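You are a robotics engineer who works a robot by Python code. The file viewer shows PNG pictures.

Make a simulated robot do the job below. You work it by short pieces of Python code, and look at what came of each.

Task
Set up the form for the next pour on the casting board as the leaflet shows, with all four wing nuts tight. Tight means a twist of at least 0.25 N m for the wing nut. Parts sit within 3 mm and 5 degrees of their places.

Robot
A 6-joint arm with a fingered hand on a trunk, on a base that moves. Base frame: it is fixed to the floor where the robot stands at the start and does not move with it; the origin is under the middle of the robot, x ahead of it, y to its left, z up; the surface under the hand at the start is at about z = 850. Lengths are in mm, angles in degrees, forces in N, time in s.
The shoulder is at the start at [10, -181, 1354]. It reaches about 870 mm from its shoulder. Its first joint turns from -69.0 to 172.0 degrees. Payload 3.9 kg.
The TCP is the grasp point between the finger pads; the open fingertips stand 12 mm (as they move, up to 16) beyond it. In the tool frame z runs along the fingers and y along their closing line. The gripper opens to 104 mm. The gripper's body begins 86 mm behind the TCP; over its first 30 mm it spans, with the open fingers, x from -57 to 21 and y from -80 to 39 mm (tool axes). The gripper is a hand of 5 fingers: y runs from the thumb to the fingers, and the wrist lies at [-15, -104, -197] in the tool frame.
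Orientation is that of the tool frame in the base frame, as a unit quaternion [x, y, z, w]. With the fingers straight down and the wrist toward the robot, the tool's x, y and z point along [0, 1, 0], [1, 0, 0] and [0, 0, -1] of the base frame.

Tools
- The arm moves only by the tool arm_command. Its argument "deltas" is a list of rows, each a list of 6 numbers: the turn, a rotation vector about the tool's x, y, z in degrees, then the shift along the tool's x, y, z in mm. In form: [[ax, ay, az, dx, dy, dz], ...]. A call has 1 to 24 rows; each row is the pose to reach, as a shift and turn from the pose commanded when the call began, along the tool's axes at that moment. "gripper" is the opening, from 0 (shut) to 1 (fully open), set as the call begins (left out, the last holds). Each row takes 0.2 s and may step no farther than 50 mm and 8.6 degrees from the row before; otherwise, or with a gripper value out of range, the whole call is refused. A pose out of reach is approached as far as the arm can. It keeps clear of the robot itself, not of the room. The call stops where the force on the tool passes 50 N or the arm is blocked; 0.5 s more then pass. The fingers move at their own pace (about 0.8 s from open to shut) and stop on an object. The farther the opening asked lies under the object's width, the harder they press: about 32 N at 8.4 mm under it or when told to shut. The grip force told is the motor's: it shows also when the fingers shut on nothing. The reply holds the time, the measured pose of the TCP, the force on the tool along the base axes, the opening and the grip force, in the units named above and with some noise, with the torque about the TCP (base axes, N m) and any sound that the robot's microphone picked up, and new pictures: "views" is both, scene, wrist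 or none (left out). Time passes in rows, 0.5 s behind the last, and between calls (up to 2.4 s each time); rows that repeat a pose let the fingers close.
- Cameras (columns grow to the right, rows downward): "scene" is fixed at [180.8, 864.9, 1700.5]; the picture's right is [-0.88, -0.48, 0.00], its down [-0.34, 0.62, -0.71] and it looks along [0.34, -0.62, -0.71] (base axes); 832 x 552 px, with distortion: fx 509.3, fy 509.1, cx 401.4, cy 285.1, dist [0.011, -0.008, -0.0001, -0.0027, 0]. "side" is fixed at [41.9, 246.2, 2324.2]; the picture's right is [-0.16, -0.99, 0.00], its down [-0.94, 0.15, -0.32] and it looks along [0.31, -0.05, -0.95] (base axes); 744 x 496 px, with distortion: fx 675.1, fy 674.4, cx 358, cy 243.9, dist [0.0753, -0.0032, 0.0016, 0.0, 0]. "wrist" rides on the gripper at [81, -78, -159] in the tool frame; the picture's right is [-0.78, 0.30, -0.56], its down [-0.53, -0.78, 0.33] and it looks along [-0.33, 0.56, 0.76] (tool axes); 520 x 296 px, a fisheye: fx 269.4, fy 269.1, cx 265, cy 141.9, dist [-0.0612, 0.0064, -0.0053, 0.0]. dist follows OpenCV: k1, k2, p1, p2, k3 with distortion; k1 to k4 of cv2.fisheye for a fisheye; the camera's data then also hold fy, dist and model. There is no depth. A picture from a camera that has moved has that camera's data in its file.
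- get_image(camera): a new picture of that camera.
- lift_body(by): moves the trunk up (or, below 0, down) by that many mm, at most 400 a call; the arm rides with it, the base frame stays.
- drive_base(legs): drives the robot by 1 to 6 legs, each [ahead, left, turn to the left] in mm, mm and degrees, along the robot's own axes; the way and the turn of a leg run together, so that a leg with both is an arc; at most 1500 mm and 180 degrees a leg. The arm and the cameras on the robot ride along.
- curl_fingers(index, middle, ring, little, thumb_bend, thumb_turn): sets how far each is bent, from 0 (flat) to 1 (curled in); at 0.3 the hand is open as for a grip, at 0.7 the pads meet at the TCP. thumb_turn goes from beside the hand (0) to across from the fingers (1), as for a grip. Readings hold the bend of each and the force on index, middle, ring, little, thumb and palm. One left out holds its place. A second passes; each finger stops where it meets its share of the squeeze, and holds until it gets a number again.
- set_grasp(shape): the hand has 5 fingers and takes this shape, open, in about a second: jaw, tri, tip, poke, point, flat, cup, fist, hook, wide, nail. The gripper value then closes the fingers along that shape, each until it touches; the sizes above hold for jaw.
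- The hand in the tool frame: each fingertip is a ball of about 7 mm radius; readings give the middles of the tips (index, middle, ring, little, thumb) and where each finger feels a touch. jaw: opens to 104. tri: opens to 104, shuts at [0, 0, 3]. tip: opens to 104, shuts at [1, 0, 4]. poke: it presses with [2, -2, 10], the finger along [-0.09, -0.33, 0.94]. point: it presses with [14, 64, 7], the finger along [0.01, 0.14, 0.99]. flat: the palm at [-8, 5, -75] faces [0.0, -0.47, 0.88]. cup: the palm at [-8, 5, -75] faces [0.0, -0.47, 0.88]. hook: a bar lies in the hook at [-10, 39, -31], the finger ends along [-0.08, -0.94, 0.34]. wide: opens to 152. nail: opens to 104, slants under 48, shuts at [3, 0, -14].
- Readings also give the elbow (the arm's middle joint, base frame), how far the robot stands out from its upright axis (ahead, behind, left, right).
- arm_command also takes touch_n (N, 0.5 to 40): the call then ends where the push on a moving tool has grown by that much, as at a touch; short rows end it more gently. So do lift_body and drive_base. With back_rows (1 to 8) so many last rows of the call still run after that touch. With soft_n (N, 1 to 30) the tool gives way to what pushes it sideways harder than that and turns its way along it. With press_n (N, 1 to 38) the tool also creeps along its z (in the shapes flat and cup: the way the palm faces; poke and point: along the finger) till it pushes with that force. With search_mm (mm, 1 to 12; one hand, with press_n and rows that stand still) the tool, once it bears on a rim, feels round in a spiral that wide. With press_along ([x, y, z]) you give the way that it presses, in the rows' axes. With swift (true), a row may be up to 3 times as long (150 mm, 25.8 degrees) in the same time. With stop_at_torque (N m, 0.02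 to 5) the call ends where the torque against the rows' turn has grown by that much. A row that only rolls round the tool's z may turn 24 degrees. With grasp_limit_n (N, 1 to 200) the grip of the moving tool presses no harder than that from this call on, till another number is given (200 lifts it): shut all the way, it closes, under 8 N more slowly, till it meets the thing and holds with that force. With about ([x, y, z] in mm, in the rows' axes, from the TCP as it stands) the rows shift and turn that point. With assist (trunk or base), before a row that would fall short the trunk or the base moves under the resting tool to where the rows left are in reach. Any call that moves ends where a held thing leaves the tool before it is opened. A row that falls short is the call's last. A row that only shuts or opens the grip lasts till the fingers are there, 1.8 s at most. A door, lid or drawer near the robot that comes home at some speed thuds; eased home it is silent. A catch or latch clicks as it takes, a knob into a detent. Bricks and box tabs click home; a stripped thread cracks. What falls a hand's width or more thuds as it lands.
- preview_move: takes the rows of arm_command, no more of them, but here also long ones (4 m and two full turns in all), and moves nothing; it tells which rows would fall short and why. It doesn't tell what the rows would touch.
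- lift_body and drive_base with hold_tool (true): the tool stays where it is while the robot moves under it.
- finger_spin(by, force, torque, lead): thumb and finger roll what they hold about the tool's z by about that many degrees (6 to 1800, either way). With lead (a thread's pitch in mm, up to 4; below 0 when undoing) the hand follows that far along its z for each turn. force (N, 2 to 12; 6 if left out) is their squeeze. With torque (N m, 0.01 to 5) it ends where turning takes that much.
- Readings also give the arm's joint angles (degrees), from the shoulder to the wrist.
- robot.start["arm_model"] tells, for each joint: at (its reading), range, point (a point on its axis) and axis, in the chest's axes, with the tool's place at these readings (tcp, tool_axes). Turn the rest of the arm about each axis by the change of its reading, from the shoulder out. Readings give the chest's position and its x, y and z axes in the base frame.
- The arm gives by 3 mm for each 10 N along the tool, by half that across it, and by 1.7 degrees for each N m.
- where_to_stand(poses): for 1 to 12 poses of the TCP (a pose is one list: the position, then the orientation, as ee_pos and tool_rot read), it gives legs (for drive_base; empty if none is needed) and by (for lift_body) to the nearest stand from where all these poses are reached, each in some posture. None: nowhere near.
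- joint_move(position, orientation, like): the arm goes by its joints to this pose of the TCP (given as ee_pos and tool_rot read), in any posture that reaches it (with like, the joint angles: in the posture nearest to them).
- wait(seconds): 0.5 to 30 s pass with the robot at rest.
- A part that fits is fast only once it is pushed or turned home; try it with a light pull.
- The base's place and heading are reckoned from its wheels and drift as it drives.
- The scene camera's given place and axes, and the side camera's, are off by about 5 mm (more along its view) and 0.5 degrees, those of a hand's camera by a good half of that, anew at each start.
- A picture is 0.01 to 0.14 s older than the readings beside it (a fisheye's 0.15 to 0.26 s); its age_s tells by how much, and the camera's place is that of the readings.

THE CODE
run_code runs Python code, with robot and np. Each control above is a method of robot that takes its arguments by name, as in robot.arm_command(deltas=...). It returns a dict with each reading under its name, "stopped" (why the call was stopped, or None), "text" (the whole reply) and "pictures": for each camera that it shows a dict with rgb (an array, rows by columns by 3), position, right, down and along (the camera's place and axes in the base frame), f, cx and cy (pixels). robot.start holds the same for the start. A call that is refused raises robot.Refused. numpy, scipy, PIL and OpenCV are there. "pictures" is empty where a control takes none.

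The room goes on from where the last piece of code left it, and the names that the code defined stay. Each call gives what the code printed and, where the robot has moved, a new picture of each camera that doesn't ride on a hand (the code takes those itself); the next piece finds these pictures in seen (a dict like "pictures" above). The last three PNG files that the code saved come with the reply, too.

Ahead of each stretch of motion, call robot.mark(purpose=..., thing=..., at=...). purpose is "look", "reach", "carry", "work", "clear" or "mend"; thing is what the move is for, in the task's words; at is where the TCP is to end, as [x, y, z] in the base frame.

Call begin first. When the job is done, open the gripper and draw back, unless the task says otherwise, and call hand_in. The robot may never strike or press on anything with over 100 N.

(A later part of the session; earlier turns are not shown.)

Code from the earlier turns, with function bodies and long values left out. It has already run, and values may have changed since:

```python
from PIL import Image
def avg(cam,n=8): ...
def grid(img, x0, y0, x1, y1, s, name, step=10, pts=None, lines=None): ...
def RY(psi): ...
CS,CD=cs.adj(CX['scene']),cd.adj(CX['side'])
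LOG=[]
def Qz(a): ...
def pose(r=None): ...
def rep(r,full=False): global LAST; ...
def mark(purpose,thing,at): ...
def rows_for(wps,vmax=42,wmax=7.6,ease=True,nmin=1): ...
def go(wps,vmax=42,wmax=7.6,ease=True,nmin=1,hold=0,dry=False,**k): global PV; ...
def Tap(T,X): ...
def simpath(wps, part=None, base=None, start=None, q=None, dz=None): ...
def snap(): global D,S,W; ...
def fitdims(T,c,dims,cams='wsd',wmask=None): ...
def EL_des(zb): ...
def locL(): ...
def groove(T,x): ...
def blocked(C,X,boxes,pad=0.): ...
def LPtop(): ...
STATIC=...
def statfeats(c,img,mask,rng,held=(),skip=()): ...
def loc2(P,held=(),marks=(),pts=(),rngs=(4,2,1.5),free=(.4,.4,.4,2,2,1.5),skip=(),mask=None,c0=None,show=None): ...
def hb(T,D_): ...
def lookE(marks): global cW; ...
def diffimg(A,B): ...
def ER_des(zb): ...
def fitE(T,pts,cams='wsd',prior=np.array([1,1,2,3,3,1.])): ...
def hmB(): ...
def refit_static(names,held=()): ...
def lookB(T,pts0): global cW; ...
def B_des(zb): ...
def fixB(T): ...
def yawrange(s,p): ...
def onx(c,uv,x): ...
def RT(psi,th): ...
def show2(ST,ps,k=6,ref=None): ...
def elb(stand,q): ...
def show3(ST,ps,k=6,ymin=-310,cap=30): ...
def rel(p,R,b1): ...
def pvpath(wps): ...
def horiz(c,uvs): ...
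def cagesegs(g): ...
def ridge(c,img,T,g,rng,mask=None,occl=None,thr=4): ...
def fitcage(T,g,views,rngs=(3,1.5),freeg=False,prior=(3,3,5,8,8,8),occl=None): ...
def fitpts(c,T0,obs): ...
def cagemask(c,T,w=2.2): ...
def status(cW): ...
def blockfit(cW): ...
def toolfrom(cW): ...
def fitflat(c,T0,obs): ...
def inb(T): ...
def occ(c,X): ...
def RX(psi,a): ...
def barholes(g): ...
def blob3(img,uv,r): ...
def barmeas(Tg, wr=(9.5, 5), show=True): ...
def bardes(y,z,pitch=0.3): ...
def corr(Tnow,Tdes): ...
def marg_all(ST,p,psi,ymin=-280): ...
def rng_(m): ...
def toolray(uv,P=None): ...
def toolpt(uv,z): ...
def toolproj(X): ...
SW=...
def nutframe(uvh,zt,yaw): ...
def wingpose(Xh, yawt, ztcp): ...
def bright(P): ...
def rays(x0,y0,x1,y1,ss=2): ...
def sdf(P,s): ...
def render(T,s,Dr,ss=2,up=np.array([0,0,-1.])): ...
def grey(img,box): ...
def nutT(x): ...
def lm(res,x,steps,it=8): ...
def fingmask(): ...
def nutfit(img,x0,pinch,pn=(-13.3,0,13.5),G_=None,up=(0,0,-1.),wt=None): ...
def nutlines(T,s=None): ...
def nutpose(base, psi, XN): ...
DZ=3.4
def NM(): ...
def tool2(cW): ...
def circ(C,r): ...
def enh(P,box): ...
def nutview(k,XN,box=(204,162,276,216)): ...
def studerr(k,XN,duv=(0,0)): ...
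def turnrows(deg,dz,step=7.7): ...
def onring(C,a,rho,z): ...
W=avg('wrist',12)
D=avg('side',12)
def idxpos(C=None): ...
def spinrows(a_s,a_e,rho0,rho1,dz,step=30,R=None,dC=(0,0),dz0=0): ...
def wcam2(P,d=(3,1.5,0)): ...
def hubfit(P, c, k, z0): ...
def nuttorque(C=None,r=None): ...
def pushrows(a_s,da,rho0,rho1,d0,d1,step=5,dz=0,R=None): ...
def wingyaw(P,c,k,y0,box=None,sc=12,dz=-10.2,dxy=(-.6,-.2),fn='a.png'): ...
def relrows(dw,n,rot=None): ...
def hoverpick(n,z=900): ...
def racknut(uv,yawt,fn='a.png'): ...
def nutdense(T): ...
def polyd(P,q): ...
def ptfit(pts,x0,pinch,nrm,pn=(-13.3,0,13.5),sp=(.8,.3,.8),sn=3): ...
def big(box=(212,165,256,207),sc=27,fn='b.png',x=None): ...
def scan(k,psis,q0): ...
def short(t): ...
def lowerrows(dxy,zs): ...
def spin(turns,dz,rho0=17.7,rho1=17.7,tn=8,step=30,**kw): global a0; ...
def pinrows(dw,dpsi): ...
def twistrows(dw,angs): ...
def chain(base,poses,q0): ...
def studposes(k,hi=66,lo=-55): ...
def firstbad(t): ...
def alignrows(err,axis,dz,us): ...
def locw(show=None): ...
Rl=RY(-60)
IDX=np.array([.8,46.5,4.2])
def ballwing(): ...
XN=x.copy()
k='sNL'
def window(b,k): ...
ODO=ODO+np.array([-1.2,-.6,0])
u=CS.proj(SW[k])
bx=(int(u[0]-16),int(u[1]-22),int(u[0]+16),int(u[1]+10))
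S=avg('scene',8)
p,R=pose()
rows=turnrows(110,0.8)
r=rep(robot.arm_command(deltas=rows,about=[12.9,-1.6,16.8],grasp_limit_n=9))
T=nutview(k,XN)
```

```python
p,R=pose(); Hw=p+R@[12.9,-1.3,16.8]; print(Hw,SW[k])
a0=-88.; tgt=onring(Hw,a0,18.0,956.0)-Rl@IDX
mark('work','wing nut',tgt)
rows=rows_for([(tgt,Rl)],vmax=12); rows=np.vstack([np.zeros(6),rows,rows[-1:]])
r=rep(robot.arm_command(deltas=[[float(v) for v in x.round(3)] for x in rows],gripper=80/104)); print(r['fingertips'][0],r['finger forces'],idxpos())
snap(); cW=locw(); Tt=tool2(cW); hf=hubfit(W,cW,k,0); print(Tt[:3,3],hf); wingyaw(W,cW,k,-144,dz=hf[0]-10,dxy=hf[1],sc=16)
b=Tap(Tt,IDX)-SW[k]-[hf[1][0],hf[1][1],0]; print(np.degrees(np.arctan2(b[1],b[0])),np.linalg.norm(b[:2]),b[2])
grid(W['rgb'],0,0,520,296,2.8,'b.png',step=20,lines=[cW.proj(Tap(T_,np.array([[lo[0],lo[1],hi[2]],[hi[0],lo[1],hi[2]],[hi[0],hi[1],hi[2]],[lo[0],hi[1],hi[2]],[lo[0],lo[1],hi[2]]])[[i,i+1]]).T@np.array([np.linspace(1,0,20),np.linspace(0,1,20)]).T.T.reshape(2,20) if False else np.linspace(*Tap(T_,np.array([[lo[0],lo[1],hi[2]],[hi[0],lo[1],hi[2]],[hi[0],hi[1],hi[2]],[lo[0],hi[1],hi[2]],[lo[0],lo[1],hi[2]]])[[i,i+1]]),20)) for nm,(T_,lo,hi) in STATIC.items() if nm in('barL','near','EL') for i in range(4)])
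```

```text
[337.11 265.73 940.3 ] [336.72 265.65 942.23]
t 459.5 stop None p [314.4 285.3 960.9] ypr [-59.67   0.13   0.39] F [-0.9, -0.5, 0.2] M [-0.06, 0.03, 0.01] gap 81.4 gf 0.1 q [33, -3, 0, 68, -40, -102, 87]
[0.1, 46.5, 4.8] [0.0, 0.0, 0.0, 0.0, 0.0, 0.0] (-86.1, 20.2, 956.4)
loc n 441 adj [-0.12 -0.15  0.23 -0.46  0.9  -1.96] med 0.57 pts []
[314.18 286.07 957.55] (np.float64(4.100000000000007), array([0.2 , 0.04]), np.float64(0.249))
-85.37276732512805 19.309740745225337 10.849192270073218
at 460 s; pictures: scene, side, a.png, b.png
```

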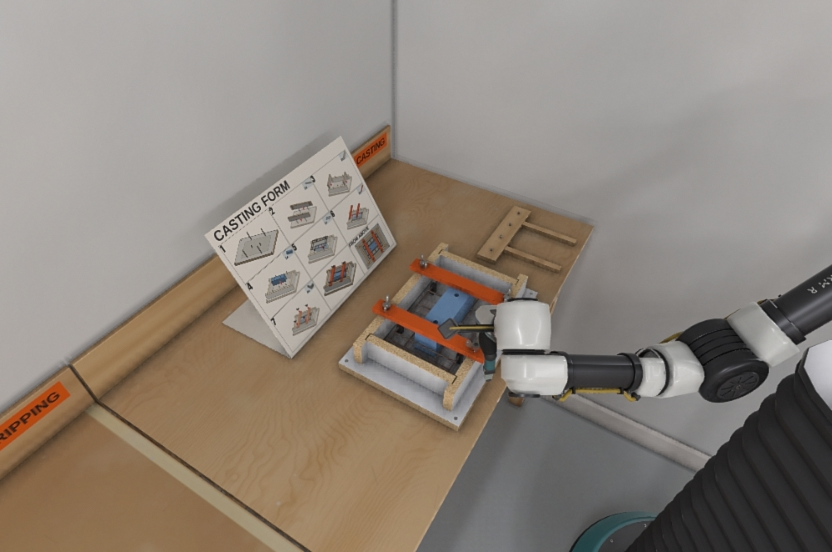

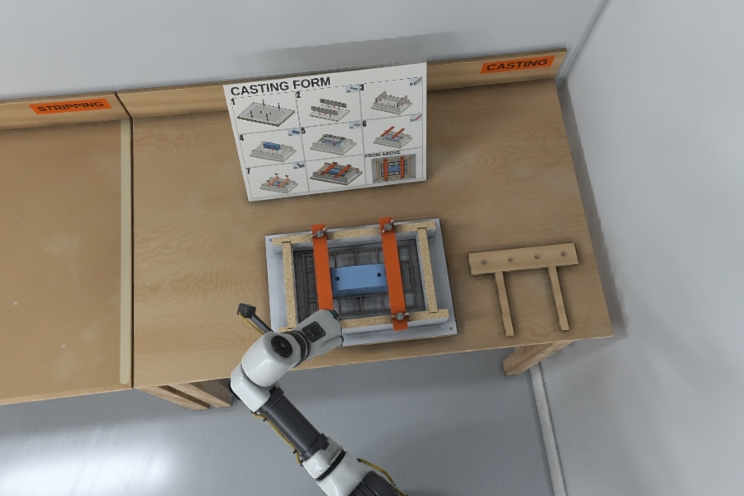

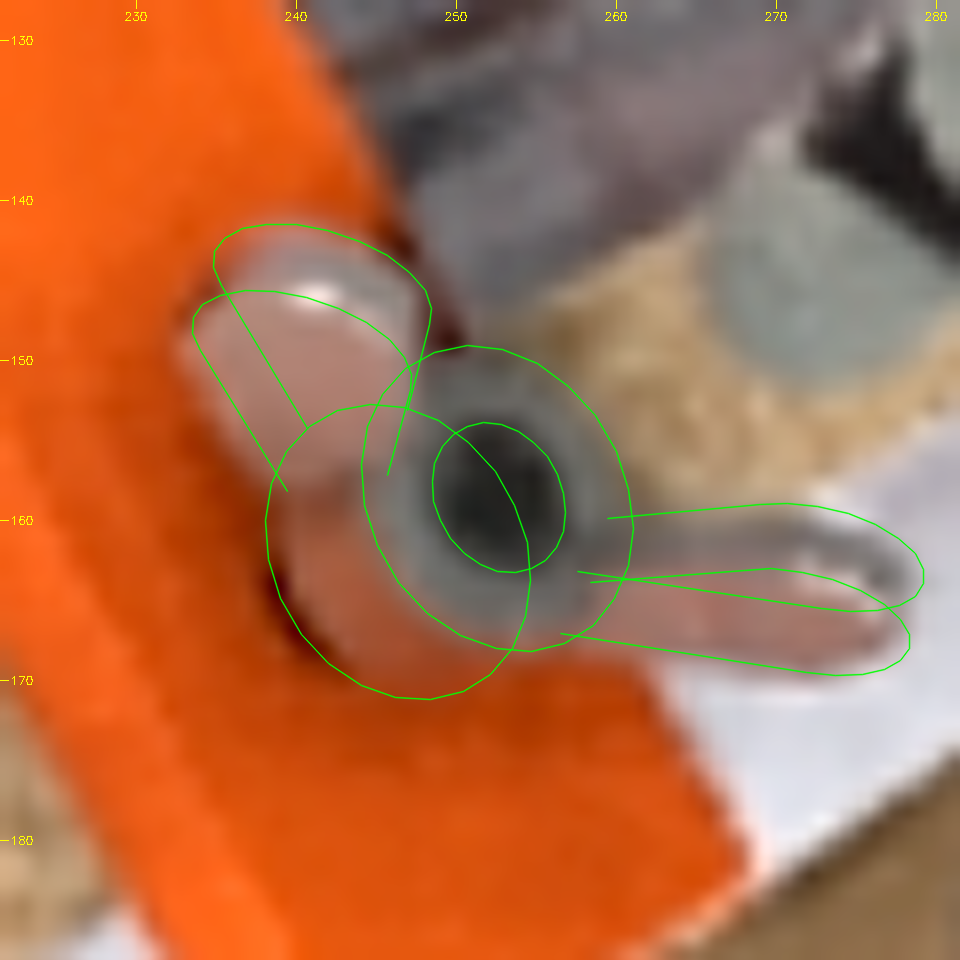

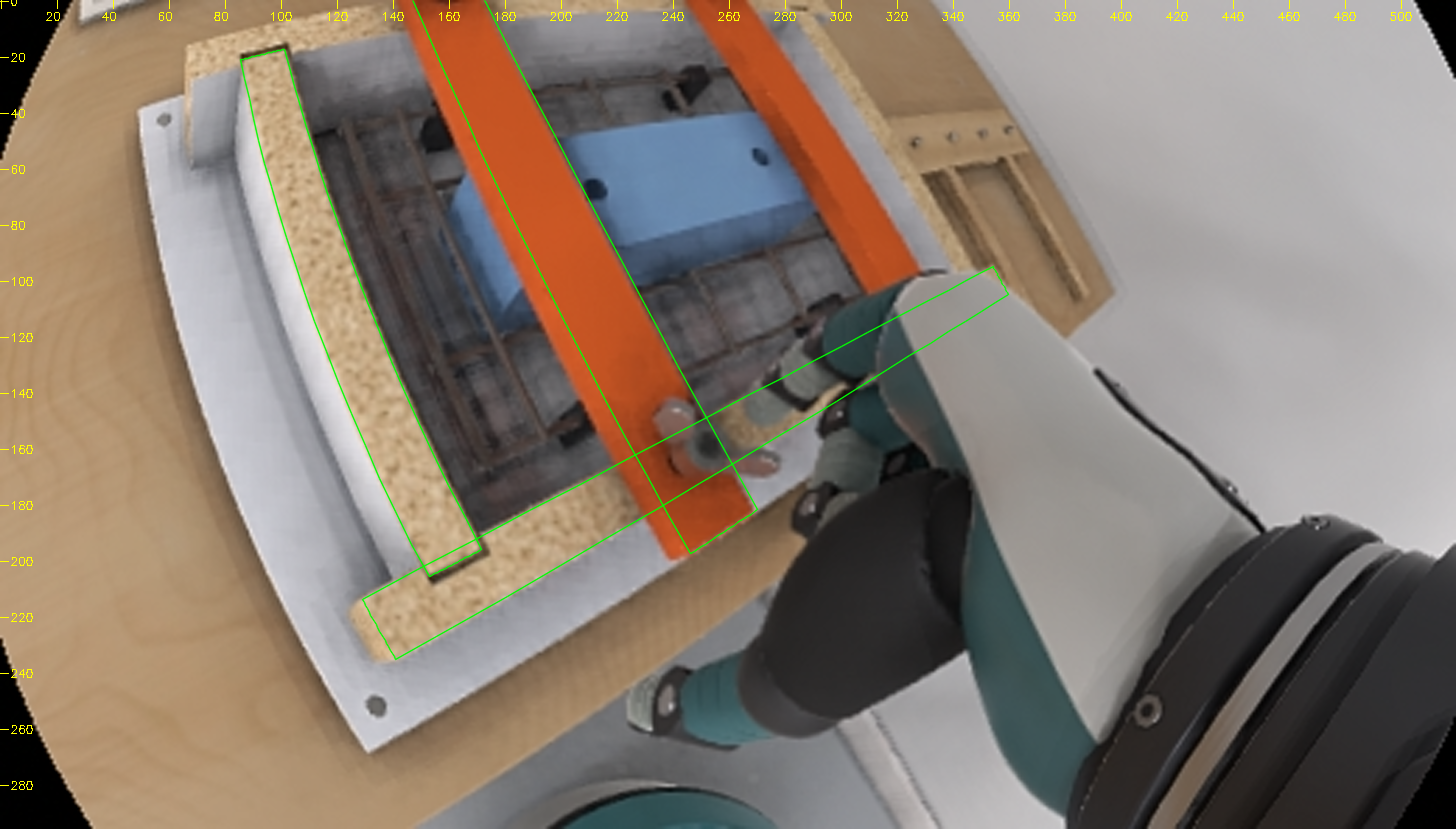

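```python
Hw=SW[k]+[.3,-.4,0]; a0=-85.5
mark('work','wing nut',onring(Hw,a0,17.7,951)-Rl@IDX)
r=spin(2,-3.2,rho0=19.7,rho1=17.5)
if r['stopped'] is None and r['finger forces'][0]>0.7: r=spin(2,-2.4,rho0=17.5,rho1=17.5,tn=10)
if r['stopped'] is None and 0.7<r['finger forces'][0]<5: r=spin(2,-1.4,rho0=17.5,rho1=17.3,tn=10)
snap(); cW=locw(); Tt=tool2(cW); hf=hubfit(W,cW,k,0); print(Tt[:3,3],hf)
wy=ballwing(); wingyaw(W,cW,k,wy,dz=-10.5,dxy=(0,0),sc=16); u=CD.proj(SW[k]); grid(D['rgb'],int(u[0]-20),int(u[1]-20),int(u[0]+20),int(u[1]+20),20,'b.png')
```

```text
t 468.8 stop None p [314.5 287.9 958.5] ypr [-59.53   0.02   0.36] F [1.5, -0.9, 0.0] M [0.02, -0.02, 0.08] gap 80.3 gf 0.0 q [34, -3, 0, 67, -40, -102, 88]
torque sensor 0.066 by touch 0.030818612540815797 ball a -82.9 rho 20.5 z 955.9 tip [-0.2, 49.8, 2.4] touch [-3.9, 46.1, 2.6] ff 2.2
t 478.0 stop None p [317.4 292.  955.3] ypr [-58.69   0.47   0.01] F [7.8, 4.9, -1.5] M [0.05, -0.03, 0.45] gap 82.2 gf 0.1 q [33, -3, 0, 67, -40, -100, 87]
torque sensor 0.145 by touch 0.1313221120704874 ball a -61.1 rho 17.2 z 950.6 tip [2.1, 50.3, 4.3] touch [-1.8, 47.4, 4.4] ff 8.6
loc n 422 adj [-0.21 -0.18  0.05 -3.16  1.66 -2.46] med 0.59 pts []
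[316.19 292.26 951.2 ] (np.float64(-0.599999999999997), array([ 0.13, -0.16]), np.float64(0.313))
ball -62 16.9 4.3 wing -94
at 478 s; pictures: scene, side, a.png, b.png
```

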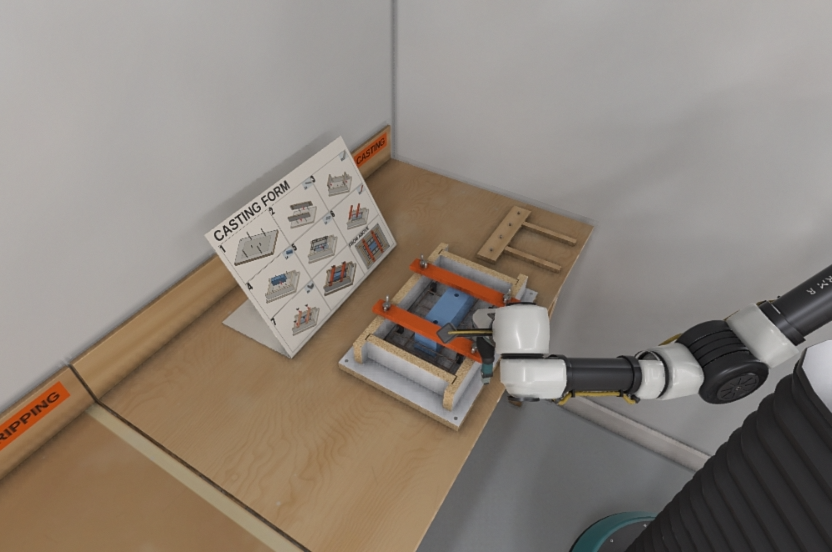

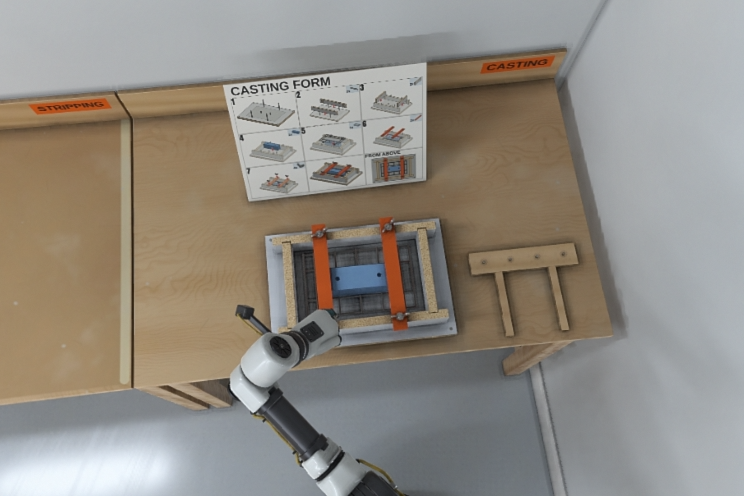

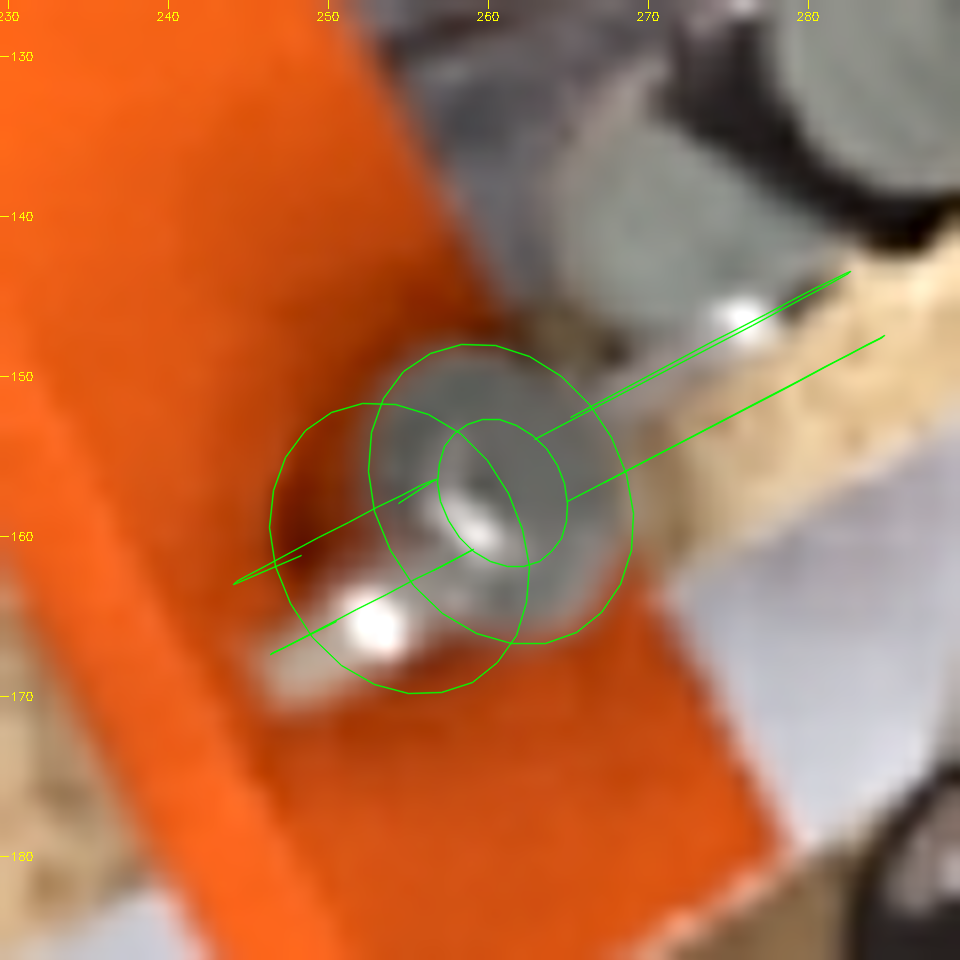

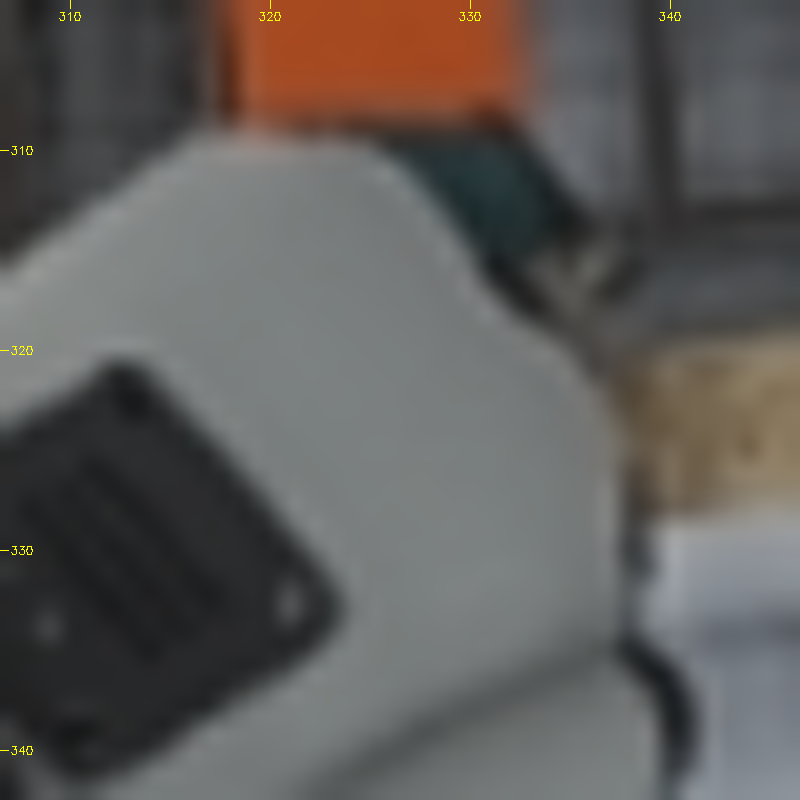

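```python
pre=[((pose()[0][0],pose()[0][1],985),RY(-50)),((Hw[0],Hw[1],985),RY(20))]
angs=list(range(60,161,5)); fb=firstbad(pvpath(pre+[((Hw[0],Hw[1],960),RY(a)) for a in angs])); print('up limit',fb and (angs[fb[0]-3],fb[1]))
rows=pushrows(-62,32,17,16.6,7,11,step=5,dz=-.8)
mark('work','wing nut',onring(Hw,-125,17,950)-Rl@IDX)
r=rep(robot.arm_command(deltas=rows+rows[-1:],touch_n=12,grasp_limit_n=60)); nuttorque(); print(rows[-1])
snap(); cW=locw(); Tt=tool2(cW); wy=ballwing(); wingyaw(W,cW,k,-115,dz=-10.7,dxy=(0,0),sc=16)
```

```text
up limit (150, 'the arm is stretched')
t 480.5 stop None p [308.  291.6 955. ] ypr [-58.47   0.39  -0.13] F [18.3, -2.7, -2.0] M [0.13, 0.01, 0.67] gap 81.9 gf 0.0 q [32, -4, 0, 70, -42, -101, 87]
torque sensor 0.266 by touch 0.29362016507887045 ball a -97.0 rho 17.2 z 951.7 tip [0.2, 51.1, 3.1] touch [-1.9, 47.6, 1.1] ff 16.9
[0, 0, 0, -8.446, -9.5, 0.8]
loc n 405 adj [-0.3  -0.09  0.15 -2.12  2.1  -3.63] med 0.57 pts []
ball -96 15.1 5.8 wing -132
at 480 s; pictures: scene, side, a.png
```

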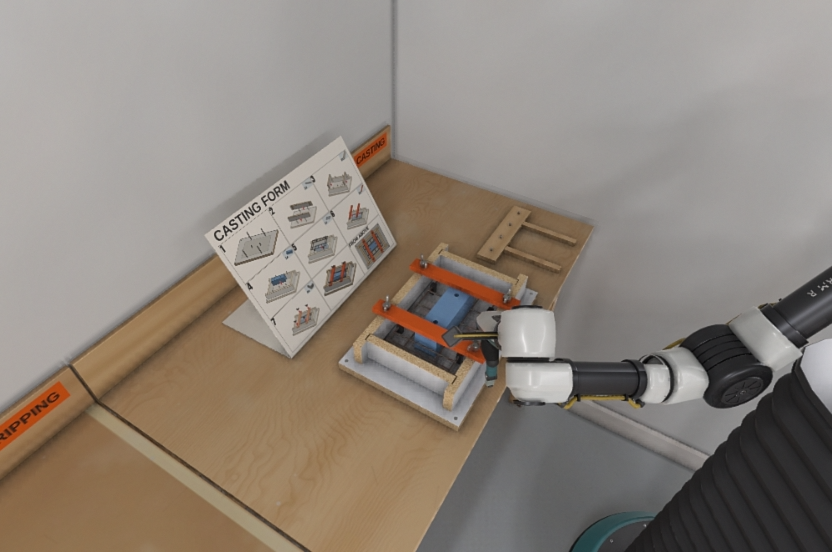

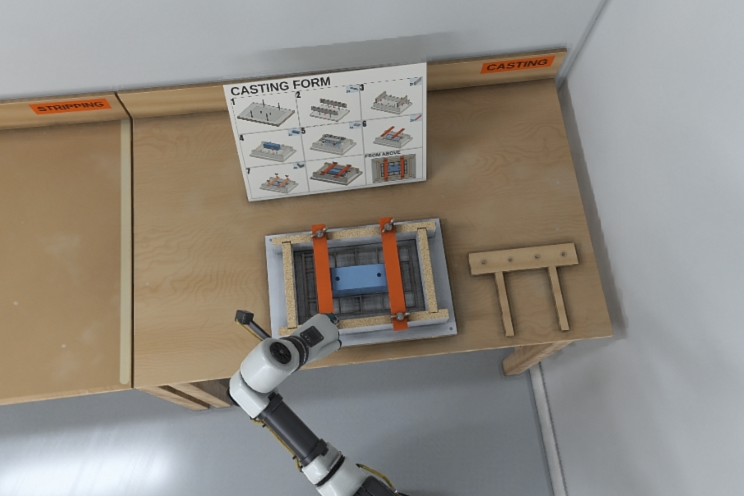

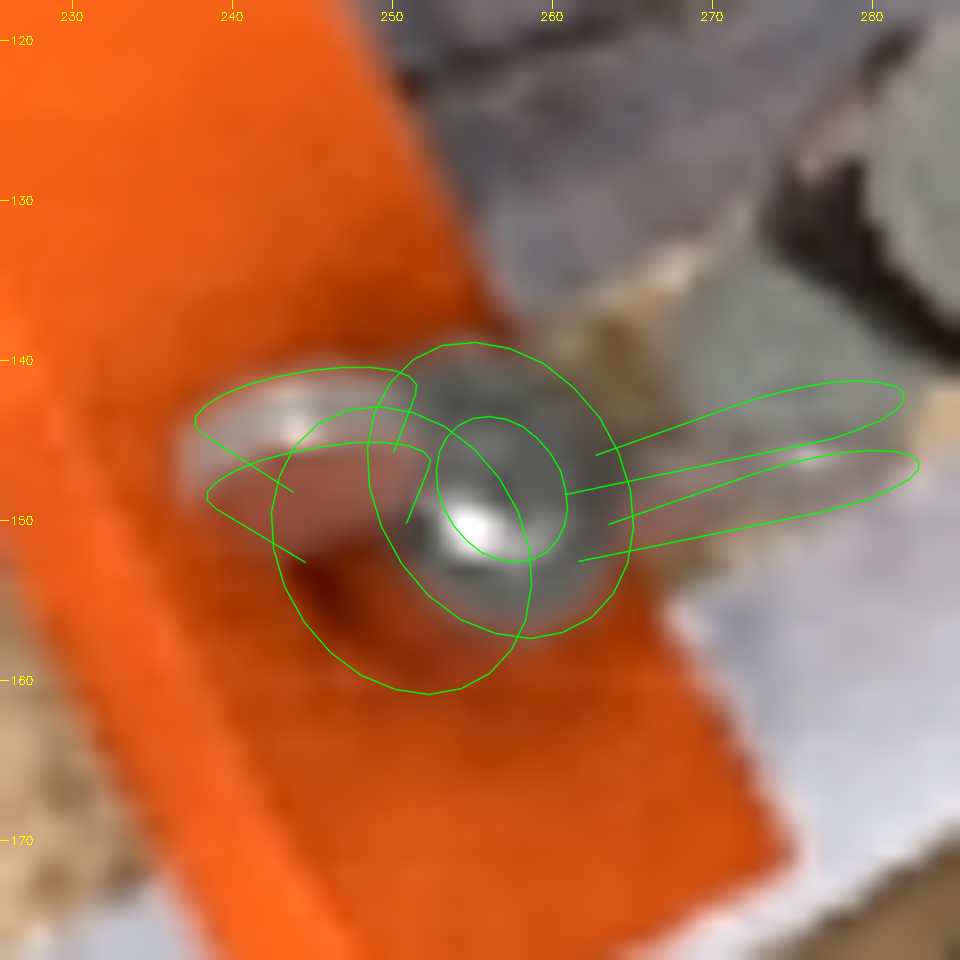

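```python
rows=pushrows(-94,22,16.6,16.0,11,15,step=4.5,dz=-1.2)
r=rep(robot.arm_command(deltas=rows+rows[-1:],touch_n=11)); nuttorque(); print(rows[-1], r.get('mean force'))
snap(); cW=locw(); Tt=tool2(cW); wy=ballwing(); wingyaw(W,cW,k,-135,dz=-10.7,dxy=(0,0),sc=16)
```

```text
t 482.2 stop None p [305.1 294.6 954.8] ypr [-58.58  -0.16  -0.28] F [21.2, -12.1, -1.9] M [0.06, 0.02, 0.6] gap 81.2 gf 0.1 q [32, -5, 0, 69, -43, -101, 88]
torque sensor 0.364 by touch 0.4014380121628336 ball a -109.5 rho 16.4 z 951.4 tip [-0.8, 52.1, 3.7] touch [-2.6, 49.4, 1.3] ff 24.0
[0, 0, 0, -0.95, -10.368, 1.2] None
loc n 403 adj [-0.27 -0.22  0.17 -1.85  2.13 -1.75] med 0.58 pts []
ball -112 14.7 4.5 wing -149
at 482 s; pictures: scene, side, a.png
```

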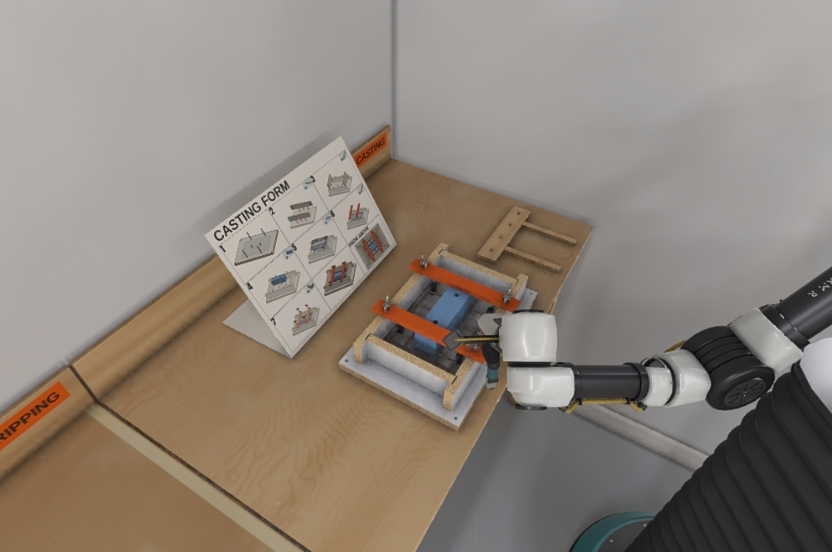

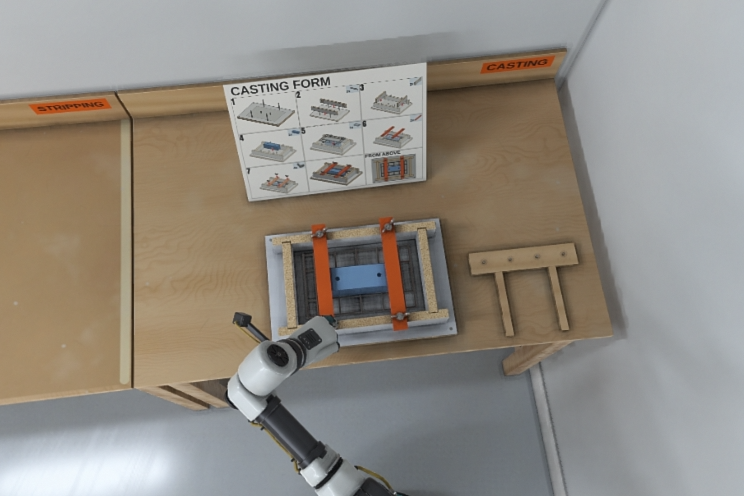

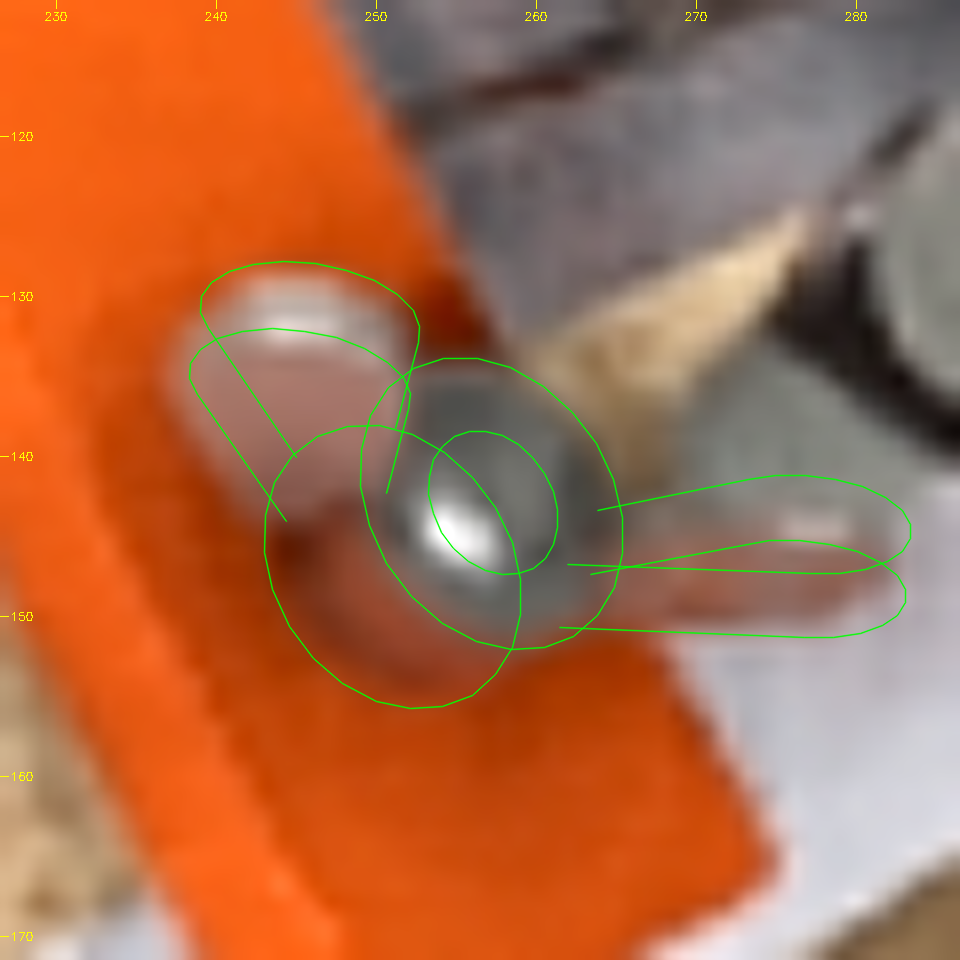

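```python
rows=pushrows(-116,9,16.0,15.8,15,17,step=3,dz=-.5)
r=rep(robot.arm_command(deltas=rows+rows[-1:],touch_n=8)); nuttorque(); print(rows[-1])
snap(); cW=locw(); Tt=tool2(cW); wingyaw(W,cW,k,-142,dz=-10.7,dxy=(0,0),sc=16)
```

```text
t 483.2 stop None p [304.  295.9 954.6] ypr [-58.94  -0.38  -0.34] F [22.2, -17.0, -1.6] M [0.09, 0.1, 0.49] gap 81.2 gf 0.0 q [32, -6, 0, 69, -43, -101, 88]
torque sensor 0.373 by touch 0.38176909274531123 ball a -115.3 rho 16.0 z 951.4 tip [-0.8, 52.1, 3.7] touch [-0.4, 47.7, 0.2] ff 27.2
[0, 0, 0, 1.174, -4.574, 0.5]
loc n 394 adj [-0.17  0.01  0.21 -2.83  2.06 -1.89] med 0.64 pts []
at 483 s; pictures: scene, side, a.png
```

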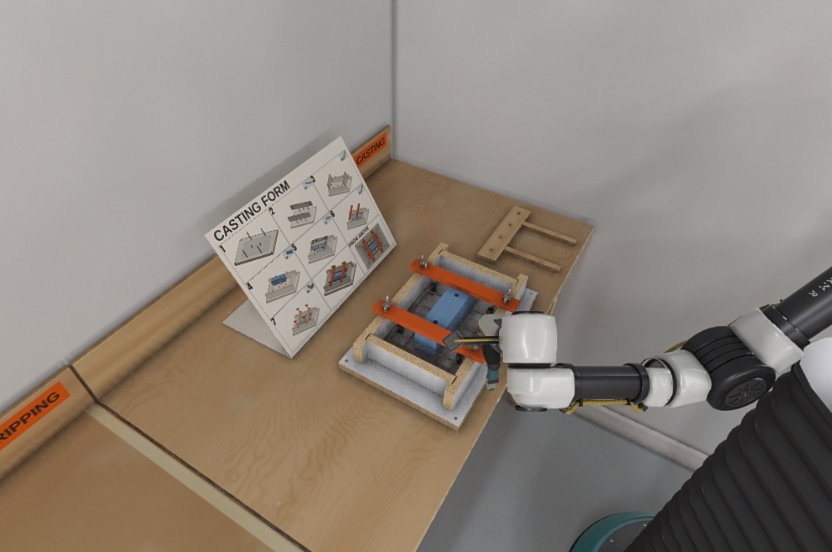

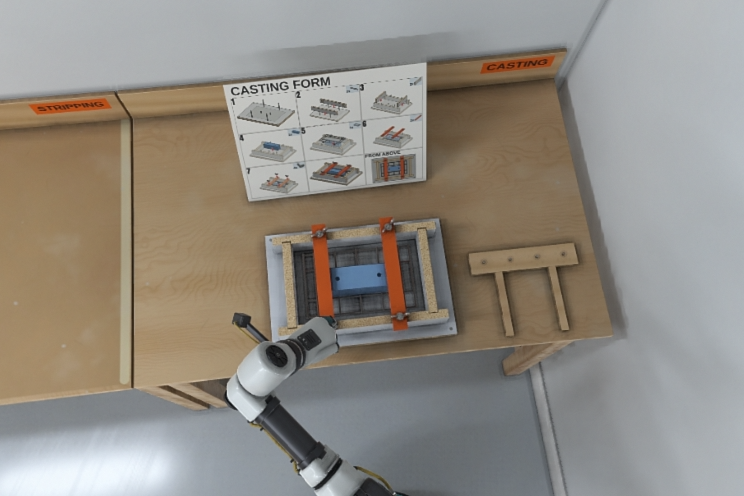

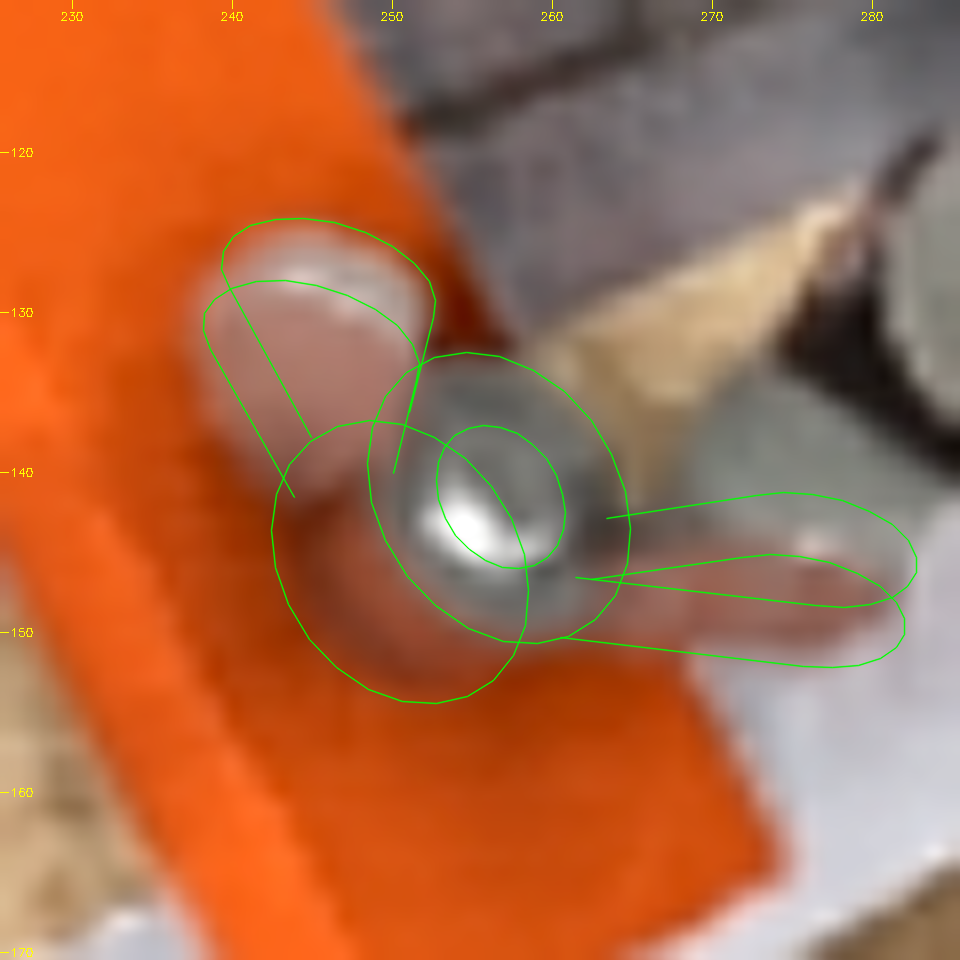

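```python
p,R=pose(); end=np.array([265.,150,1110])
mark('clear','wing nut',end)
bk=np.array([np.cos(np.radians(-40)),np.sin(np.radians(-40)),0])
rows=[[0,0,0]+[float(v) for v in (R.T@(bk*s+[0,0,z])).round(3)] for s,z in ((8,0),(16,0),(22,4),(23,18),(22,38))]
r=rep(robot.arm_command(deltas=rows)); print(r['finger forces'])
assert r['stopped'] is None and pose()[0][2]>985
p,R=pose()
wps=[((p[0]-15,p[1]-30,1050),RY(-42)),(end,RY(0))]
simpath(wps); go(wps,gripper=1.0,hold=1)
snap(); cW=locw()
L=[]
for nm,(T_,lo,hi) in STATIC.items():
    c4=Tap(T_,np.array([[lo[0],lo[1],hi[2]],[hi[0],lo[1],hi[2]],[hi[0],hi[1],hi[2]],[lo[0],hi[1],hi[2]],[lo[0],lo[1],hi[2]]]))
    L+=[cW.proj(np.linspace(c4[i],c4[i+1],20)) for i in range(4)]
grid(W['rgb'],0,0,520,296,2.8,'a.png',step=20); grid(W['rgb'],0,0,520,296,2.8,'b.png',step=20,lines=L); grid(D['rgb'],250,205,470,365,6,'c.png',step=20)
```

```text
t 484.7 stop None p [311.5 291.8 989.5] ypr [-59.67  -0.01   0.47] F [0.0, -0.1, 0.4] M [0.02, -0.02, 0.0] gap 80.9 gf 0.0 q [35, -4, 0, 70, -41, -106, 85]
[0.0, 0.0, 0.0, 0.1, 0.0, 0.0]
[ 304.  277. 1020.] -51 True [32, -2, 0, 82, -40, -107, 71] m 8 elbow [ -24.  232. 1085.] part-link -1
[ 297.  262. 1050.] -42 True [30, 0, 0, 92, -38, -108, 60] m 7 elbow [ -26.  219. 1078.] part-link -1
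[ 281.  206. 1080.] -21 True [22, 12, 0, 113, -18, -111, 43] m 4 elbow [ -21.  134. 1061.] part-link -1
[ 265.  150. 1110.] 0 True [2, 55, 0, 132, 29, -99, 60] m 12 elbow [   0.  -91. 1161.] part-link -1
t 487.9 stop None p [ 264.1  146.9 1110.8] ypr [-0.23  0.41  0.08] F [0.3, 0.4, 0.1] M [-0.01, 0.0, -0.02] gap 97.1 gf 0.0 q [4, 51, 0, 132, 26, -101, 58]
loc n 397 adj [-0.22  0.33  0.14 -0.56  0.54 -1.79] med 0.52 pts []
at 491 s; pictures: scene, side, a.png, b.png, c.png
```

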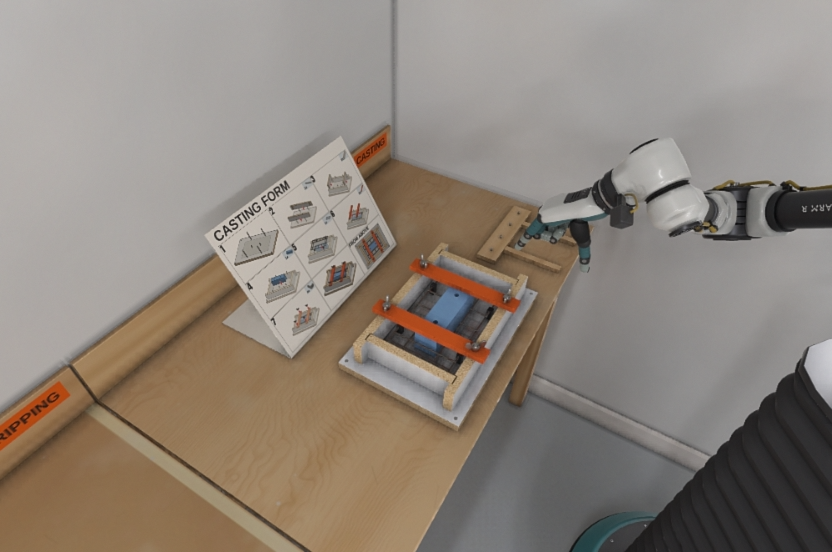

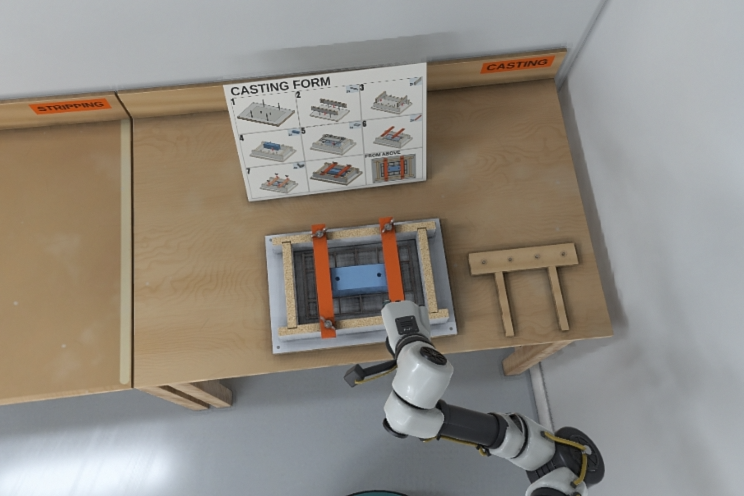

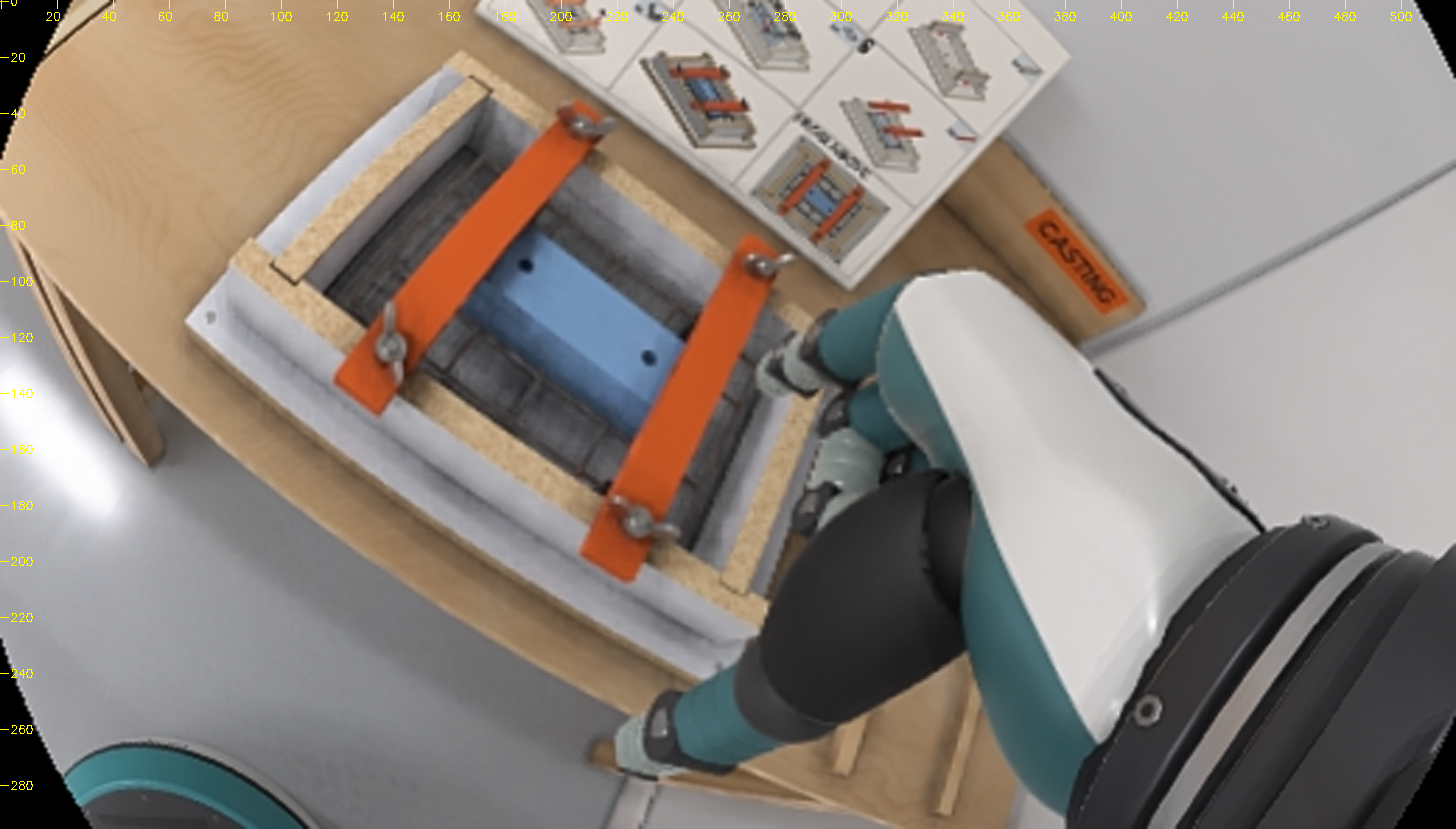

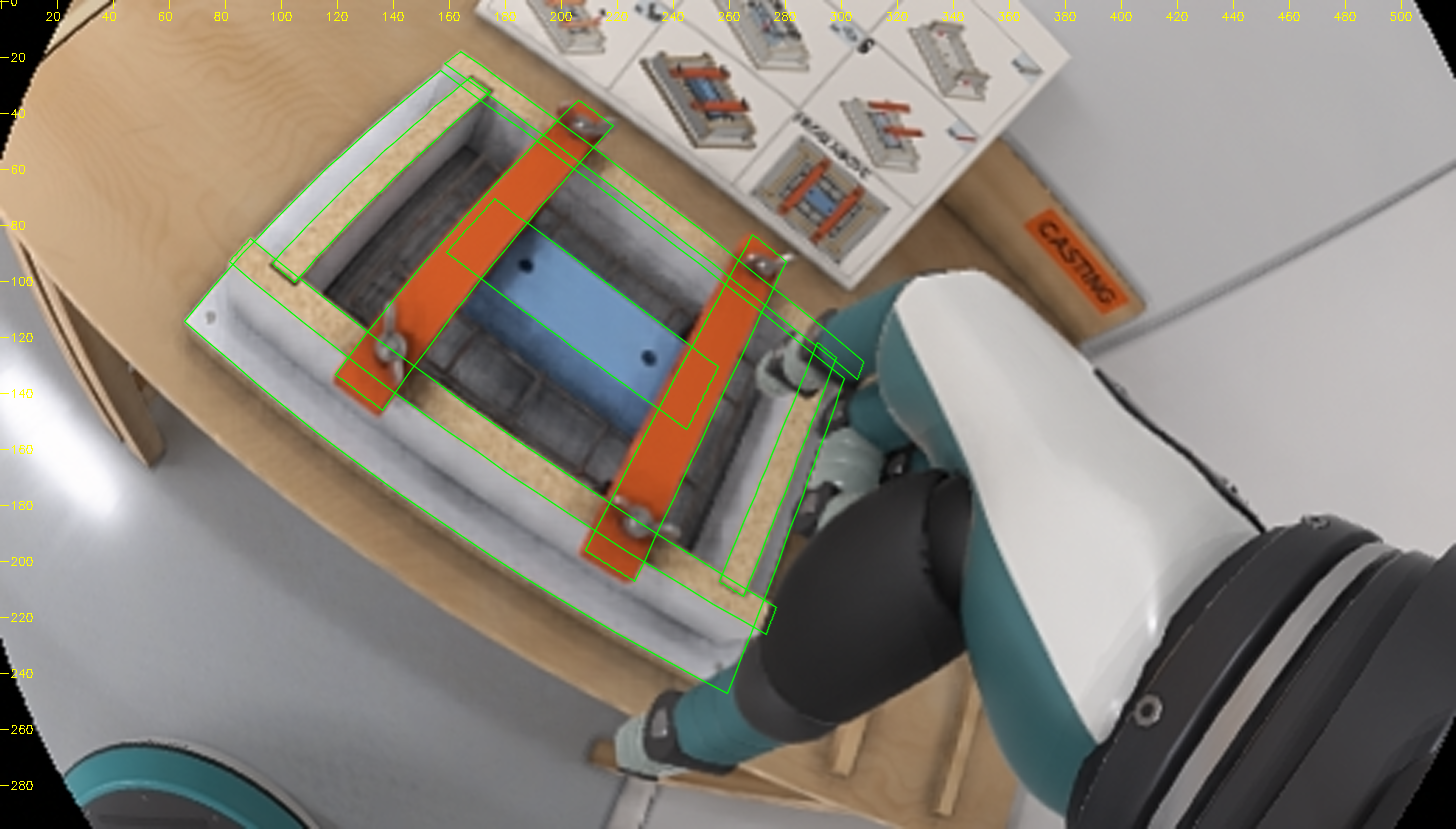

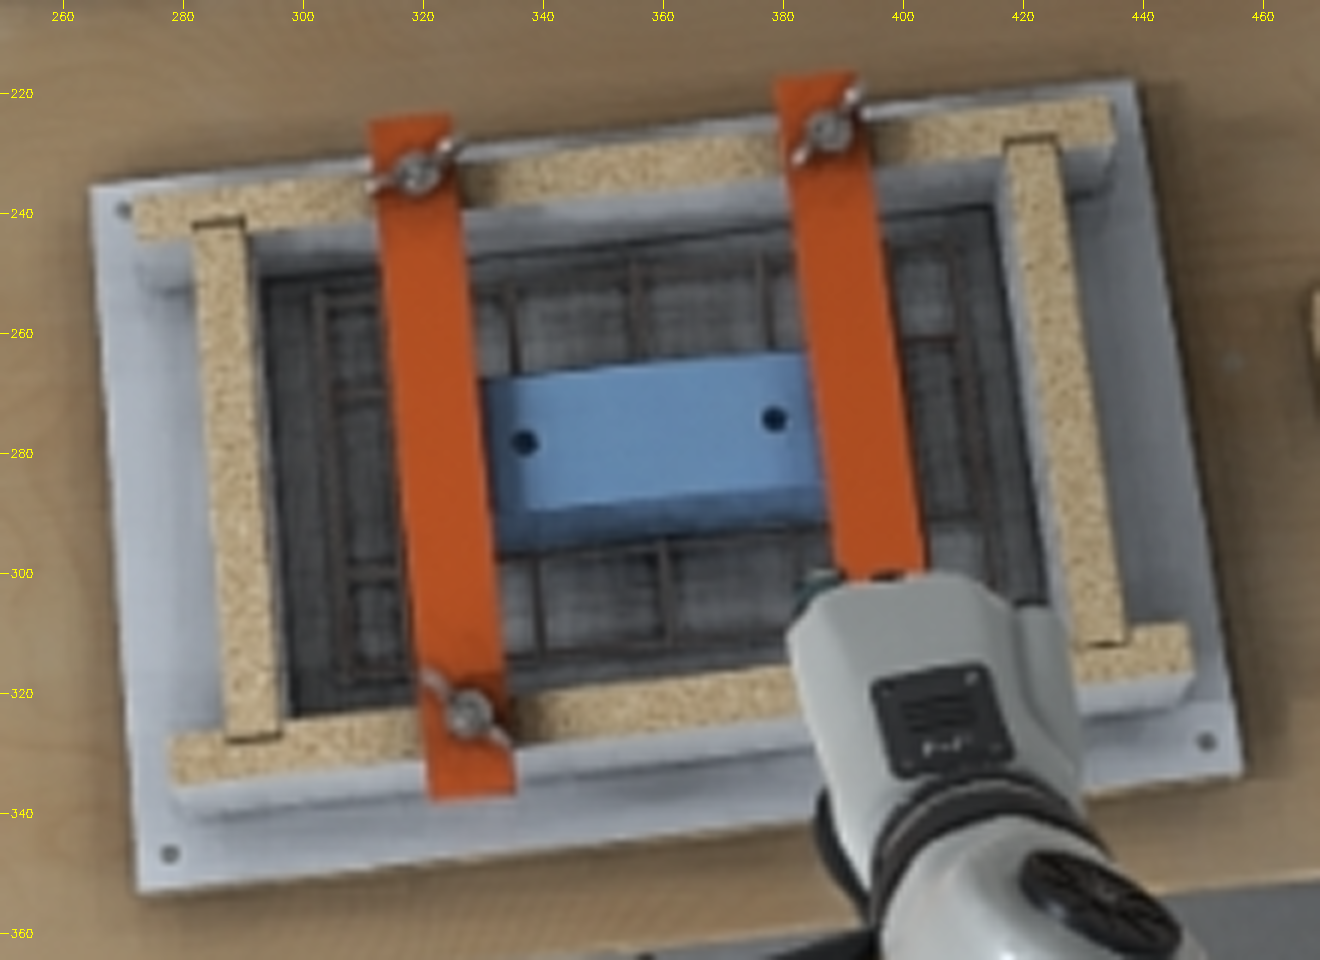

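```python
ims=[]
for k_,y in (('sFL',-69),('sFR',-51),('sNR',-91),('sNL',-134)):
    u=cW.proj(SW[k_]); box=(int(u[0]-18),int(u[1]-20),int(u[0]+18),int(u[1]+16)); wingyaw(W,cW,k_,y,box=box,dz=-10.7,dxy=(0,0),sc=11,fn='t.png'); ims.append(np.array(Image.open('t.png').convert('RGB')))
Image.fromarray(np.hstack(ims)).save('a.png')
s0=robot.start['pictures']['side']['rgb']; Image.fromarray(np.vstack([s0[30:380,200:640],D['rgb'][30:380,200:640].astype(np.uint8)])).resize((880,1400)).save('b.png')
print([l['t'] for l in LOG if any(w in l['text'] for w in ('crack','thud'))])
```

```text
[]
at 491 s; pictures: t.png, a.png, b.png
```

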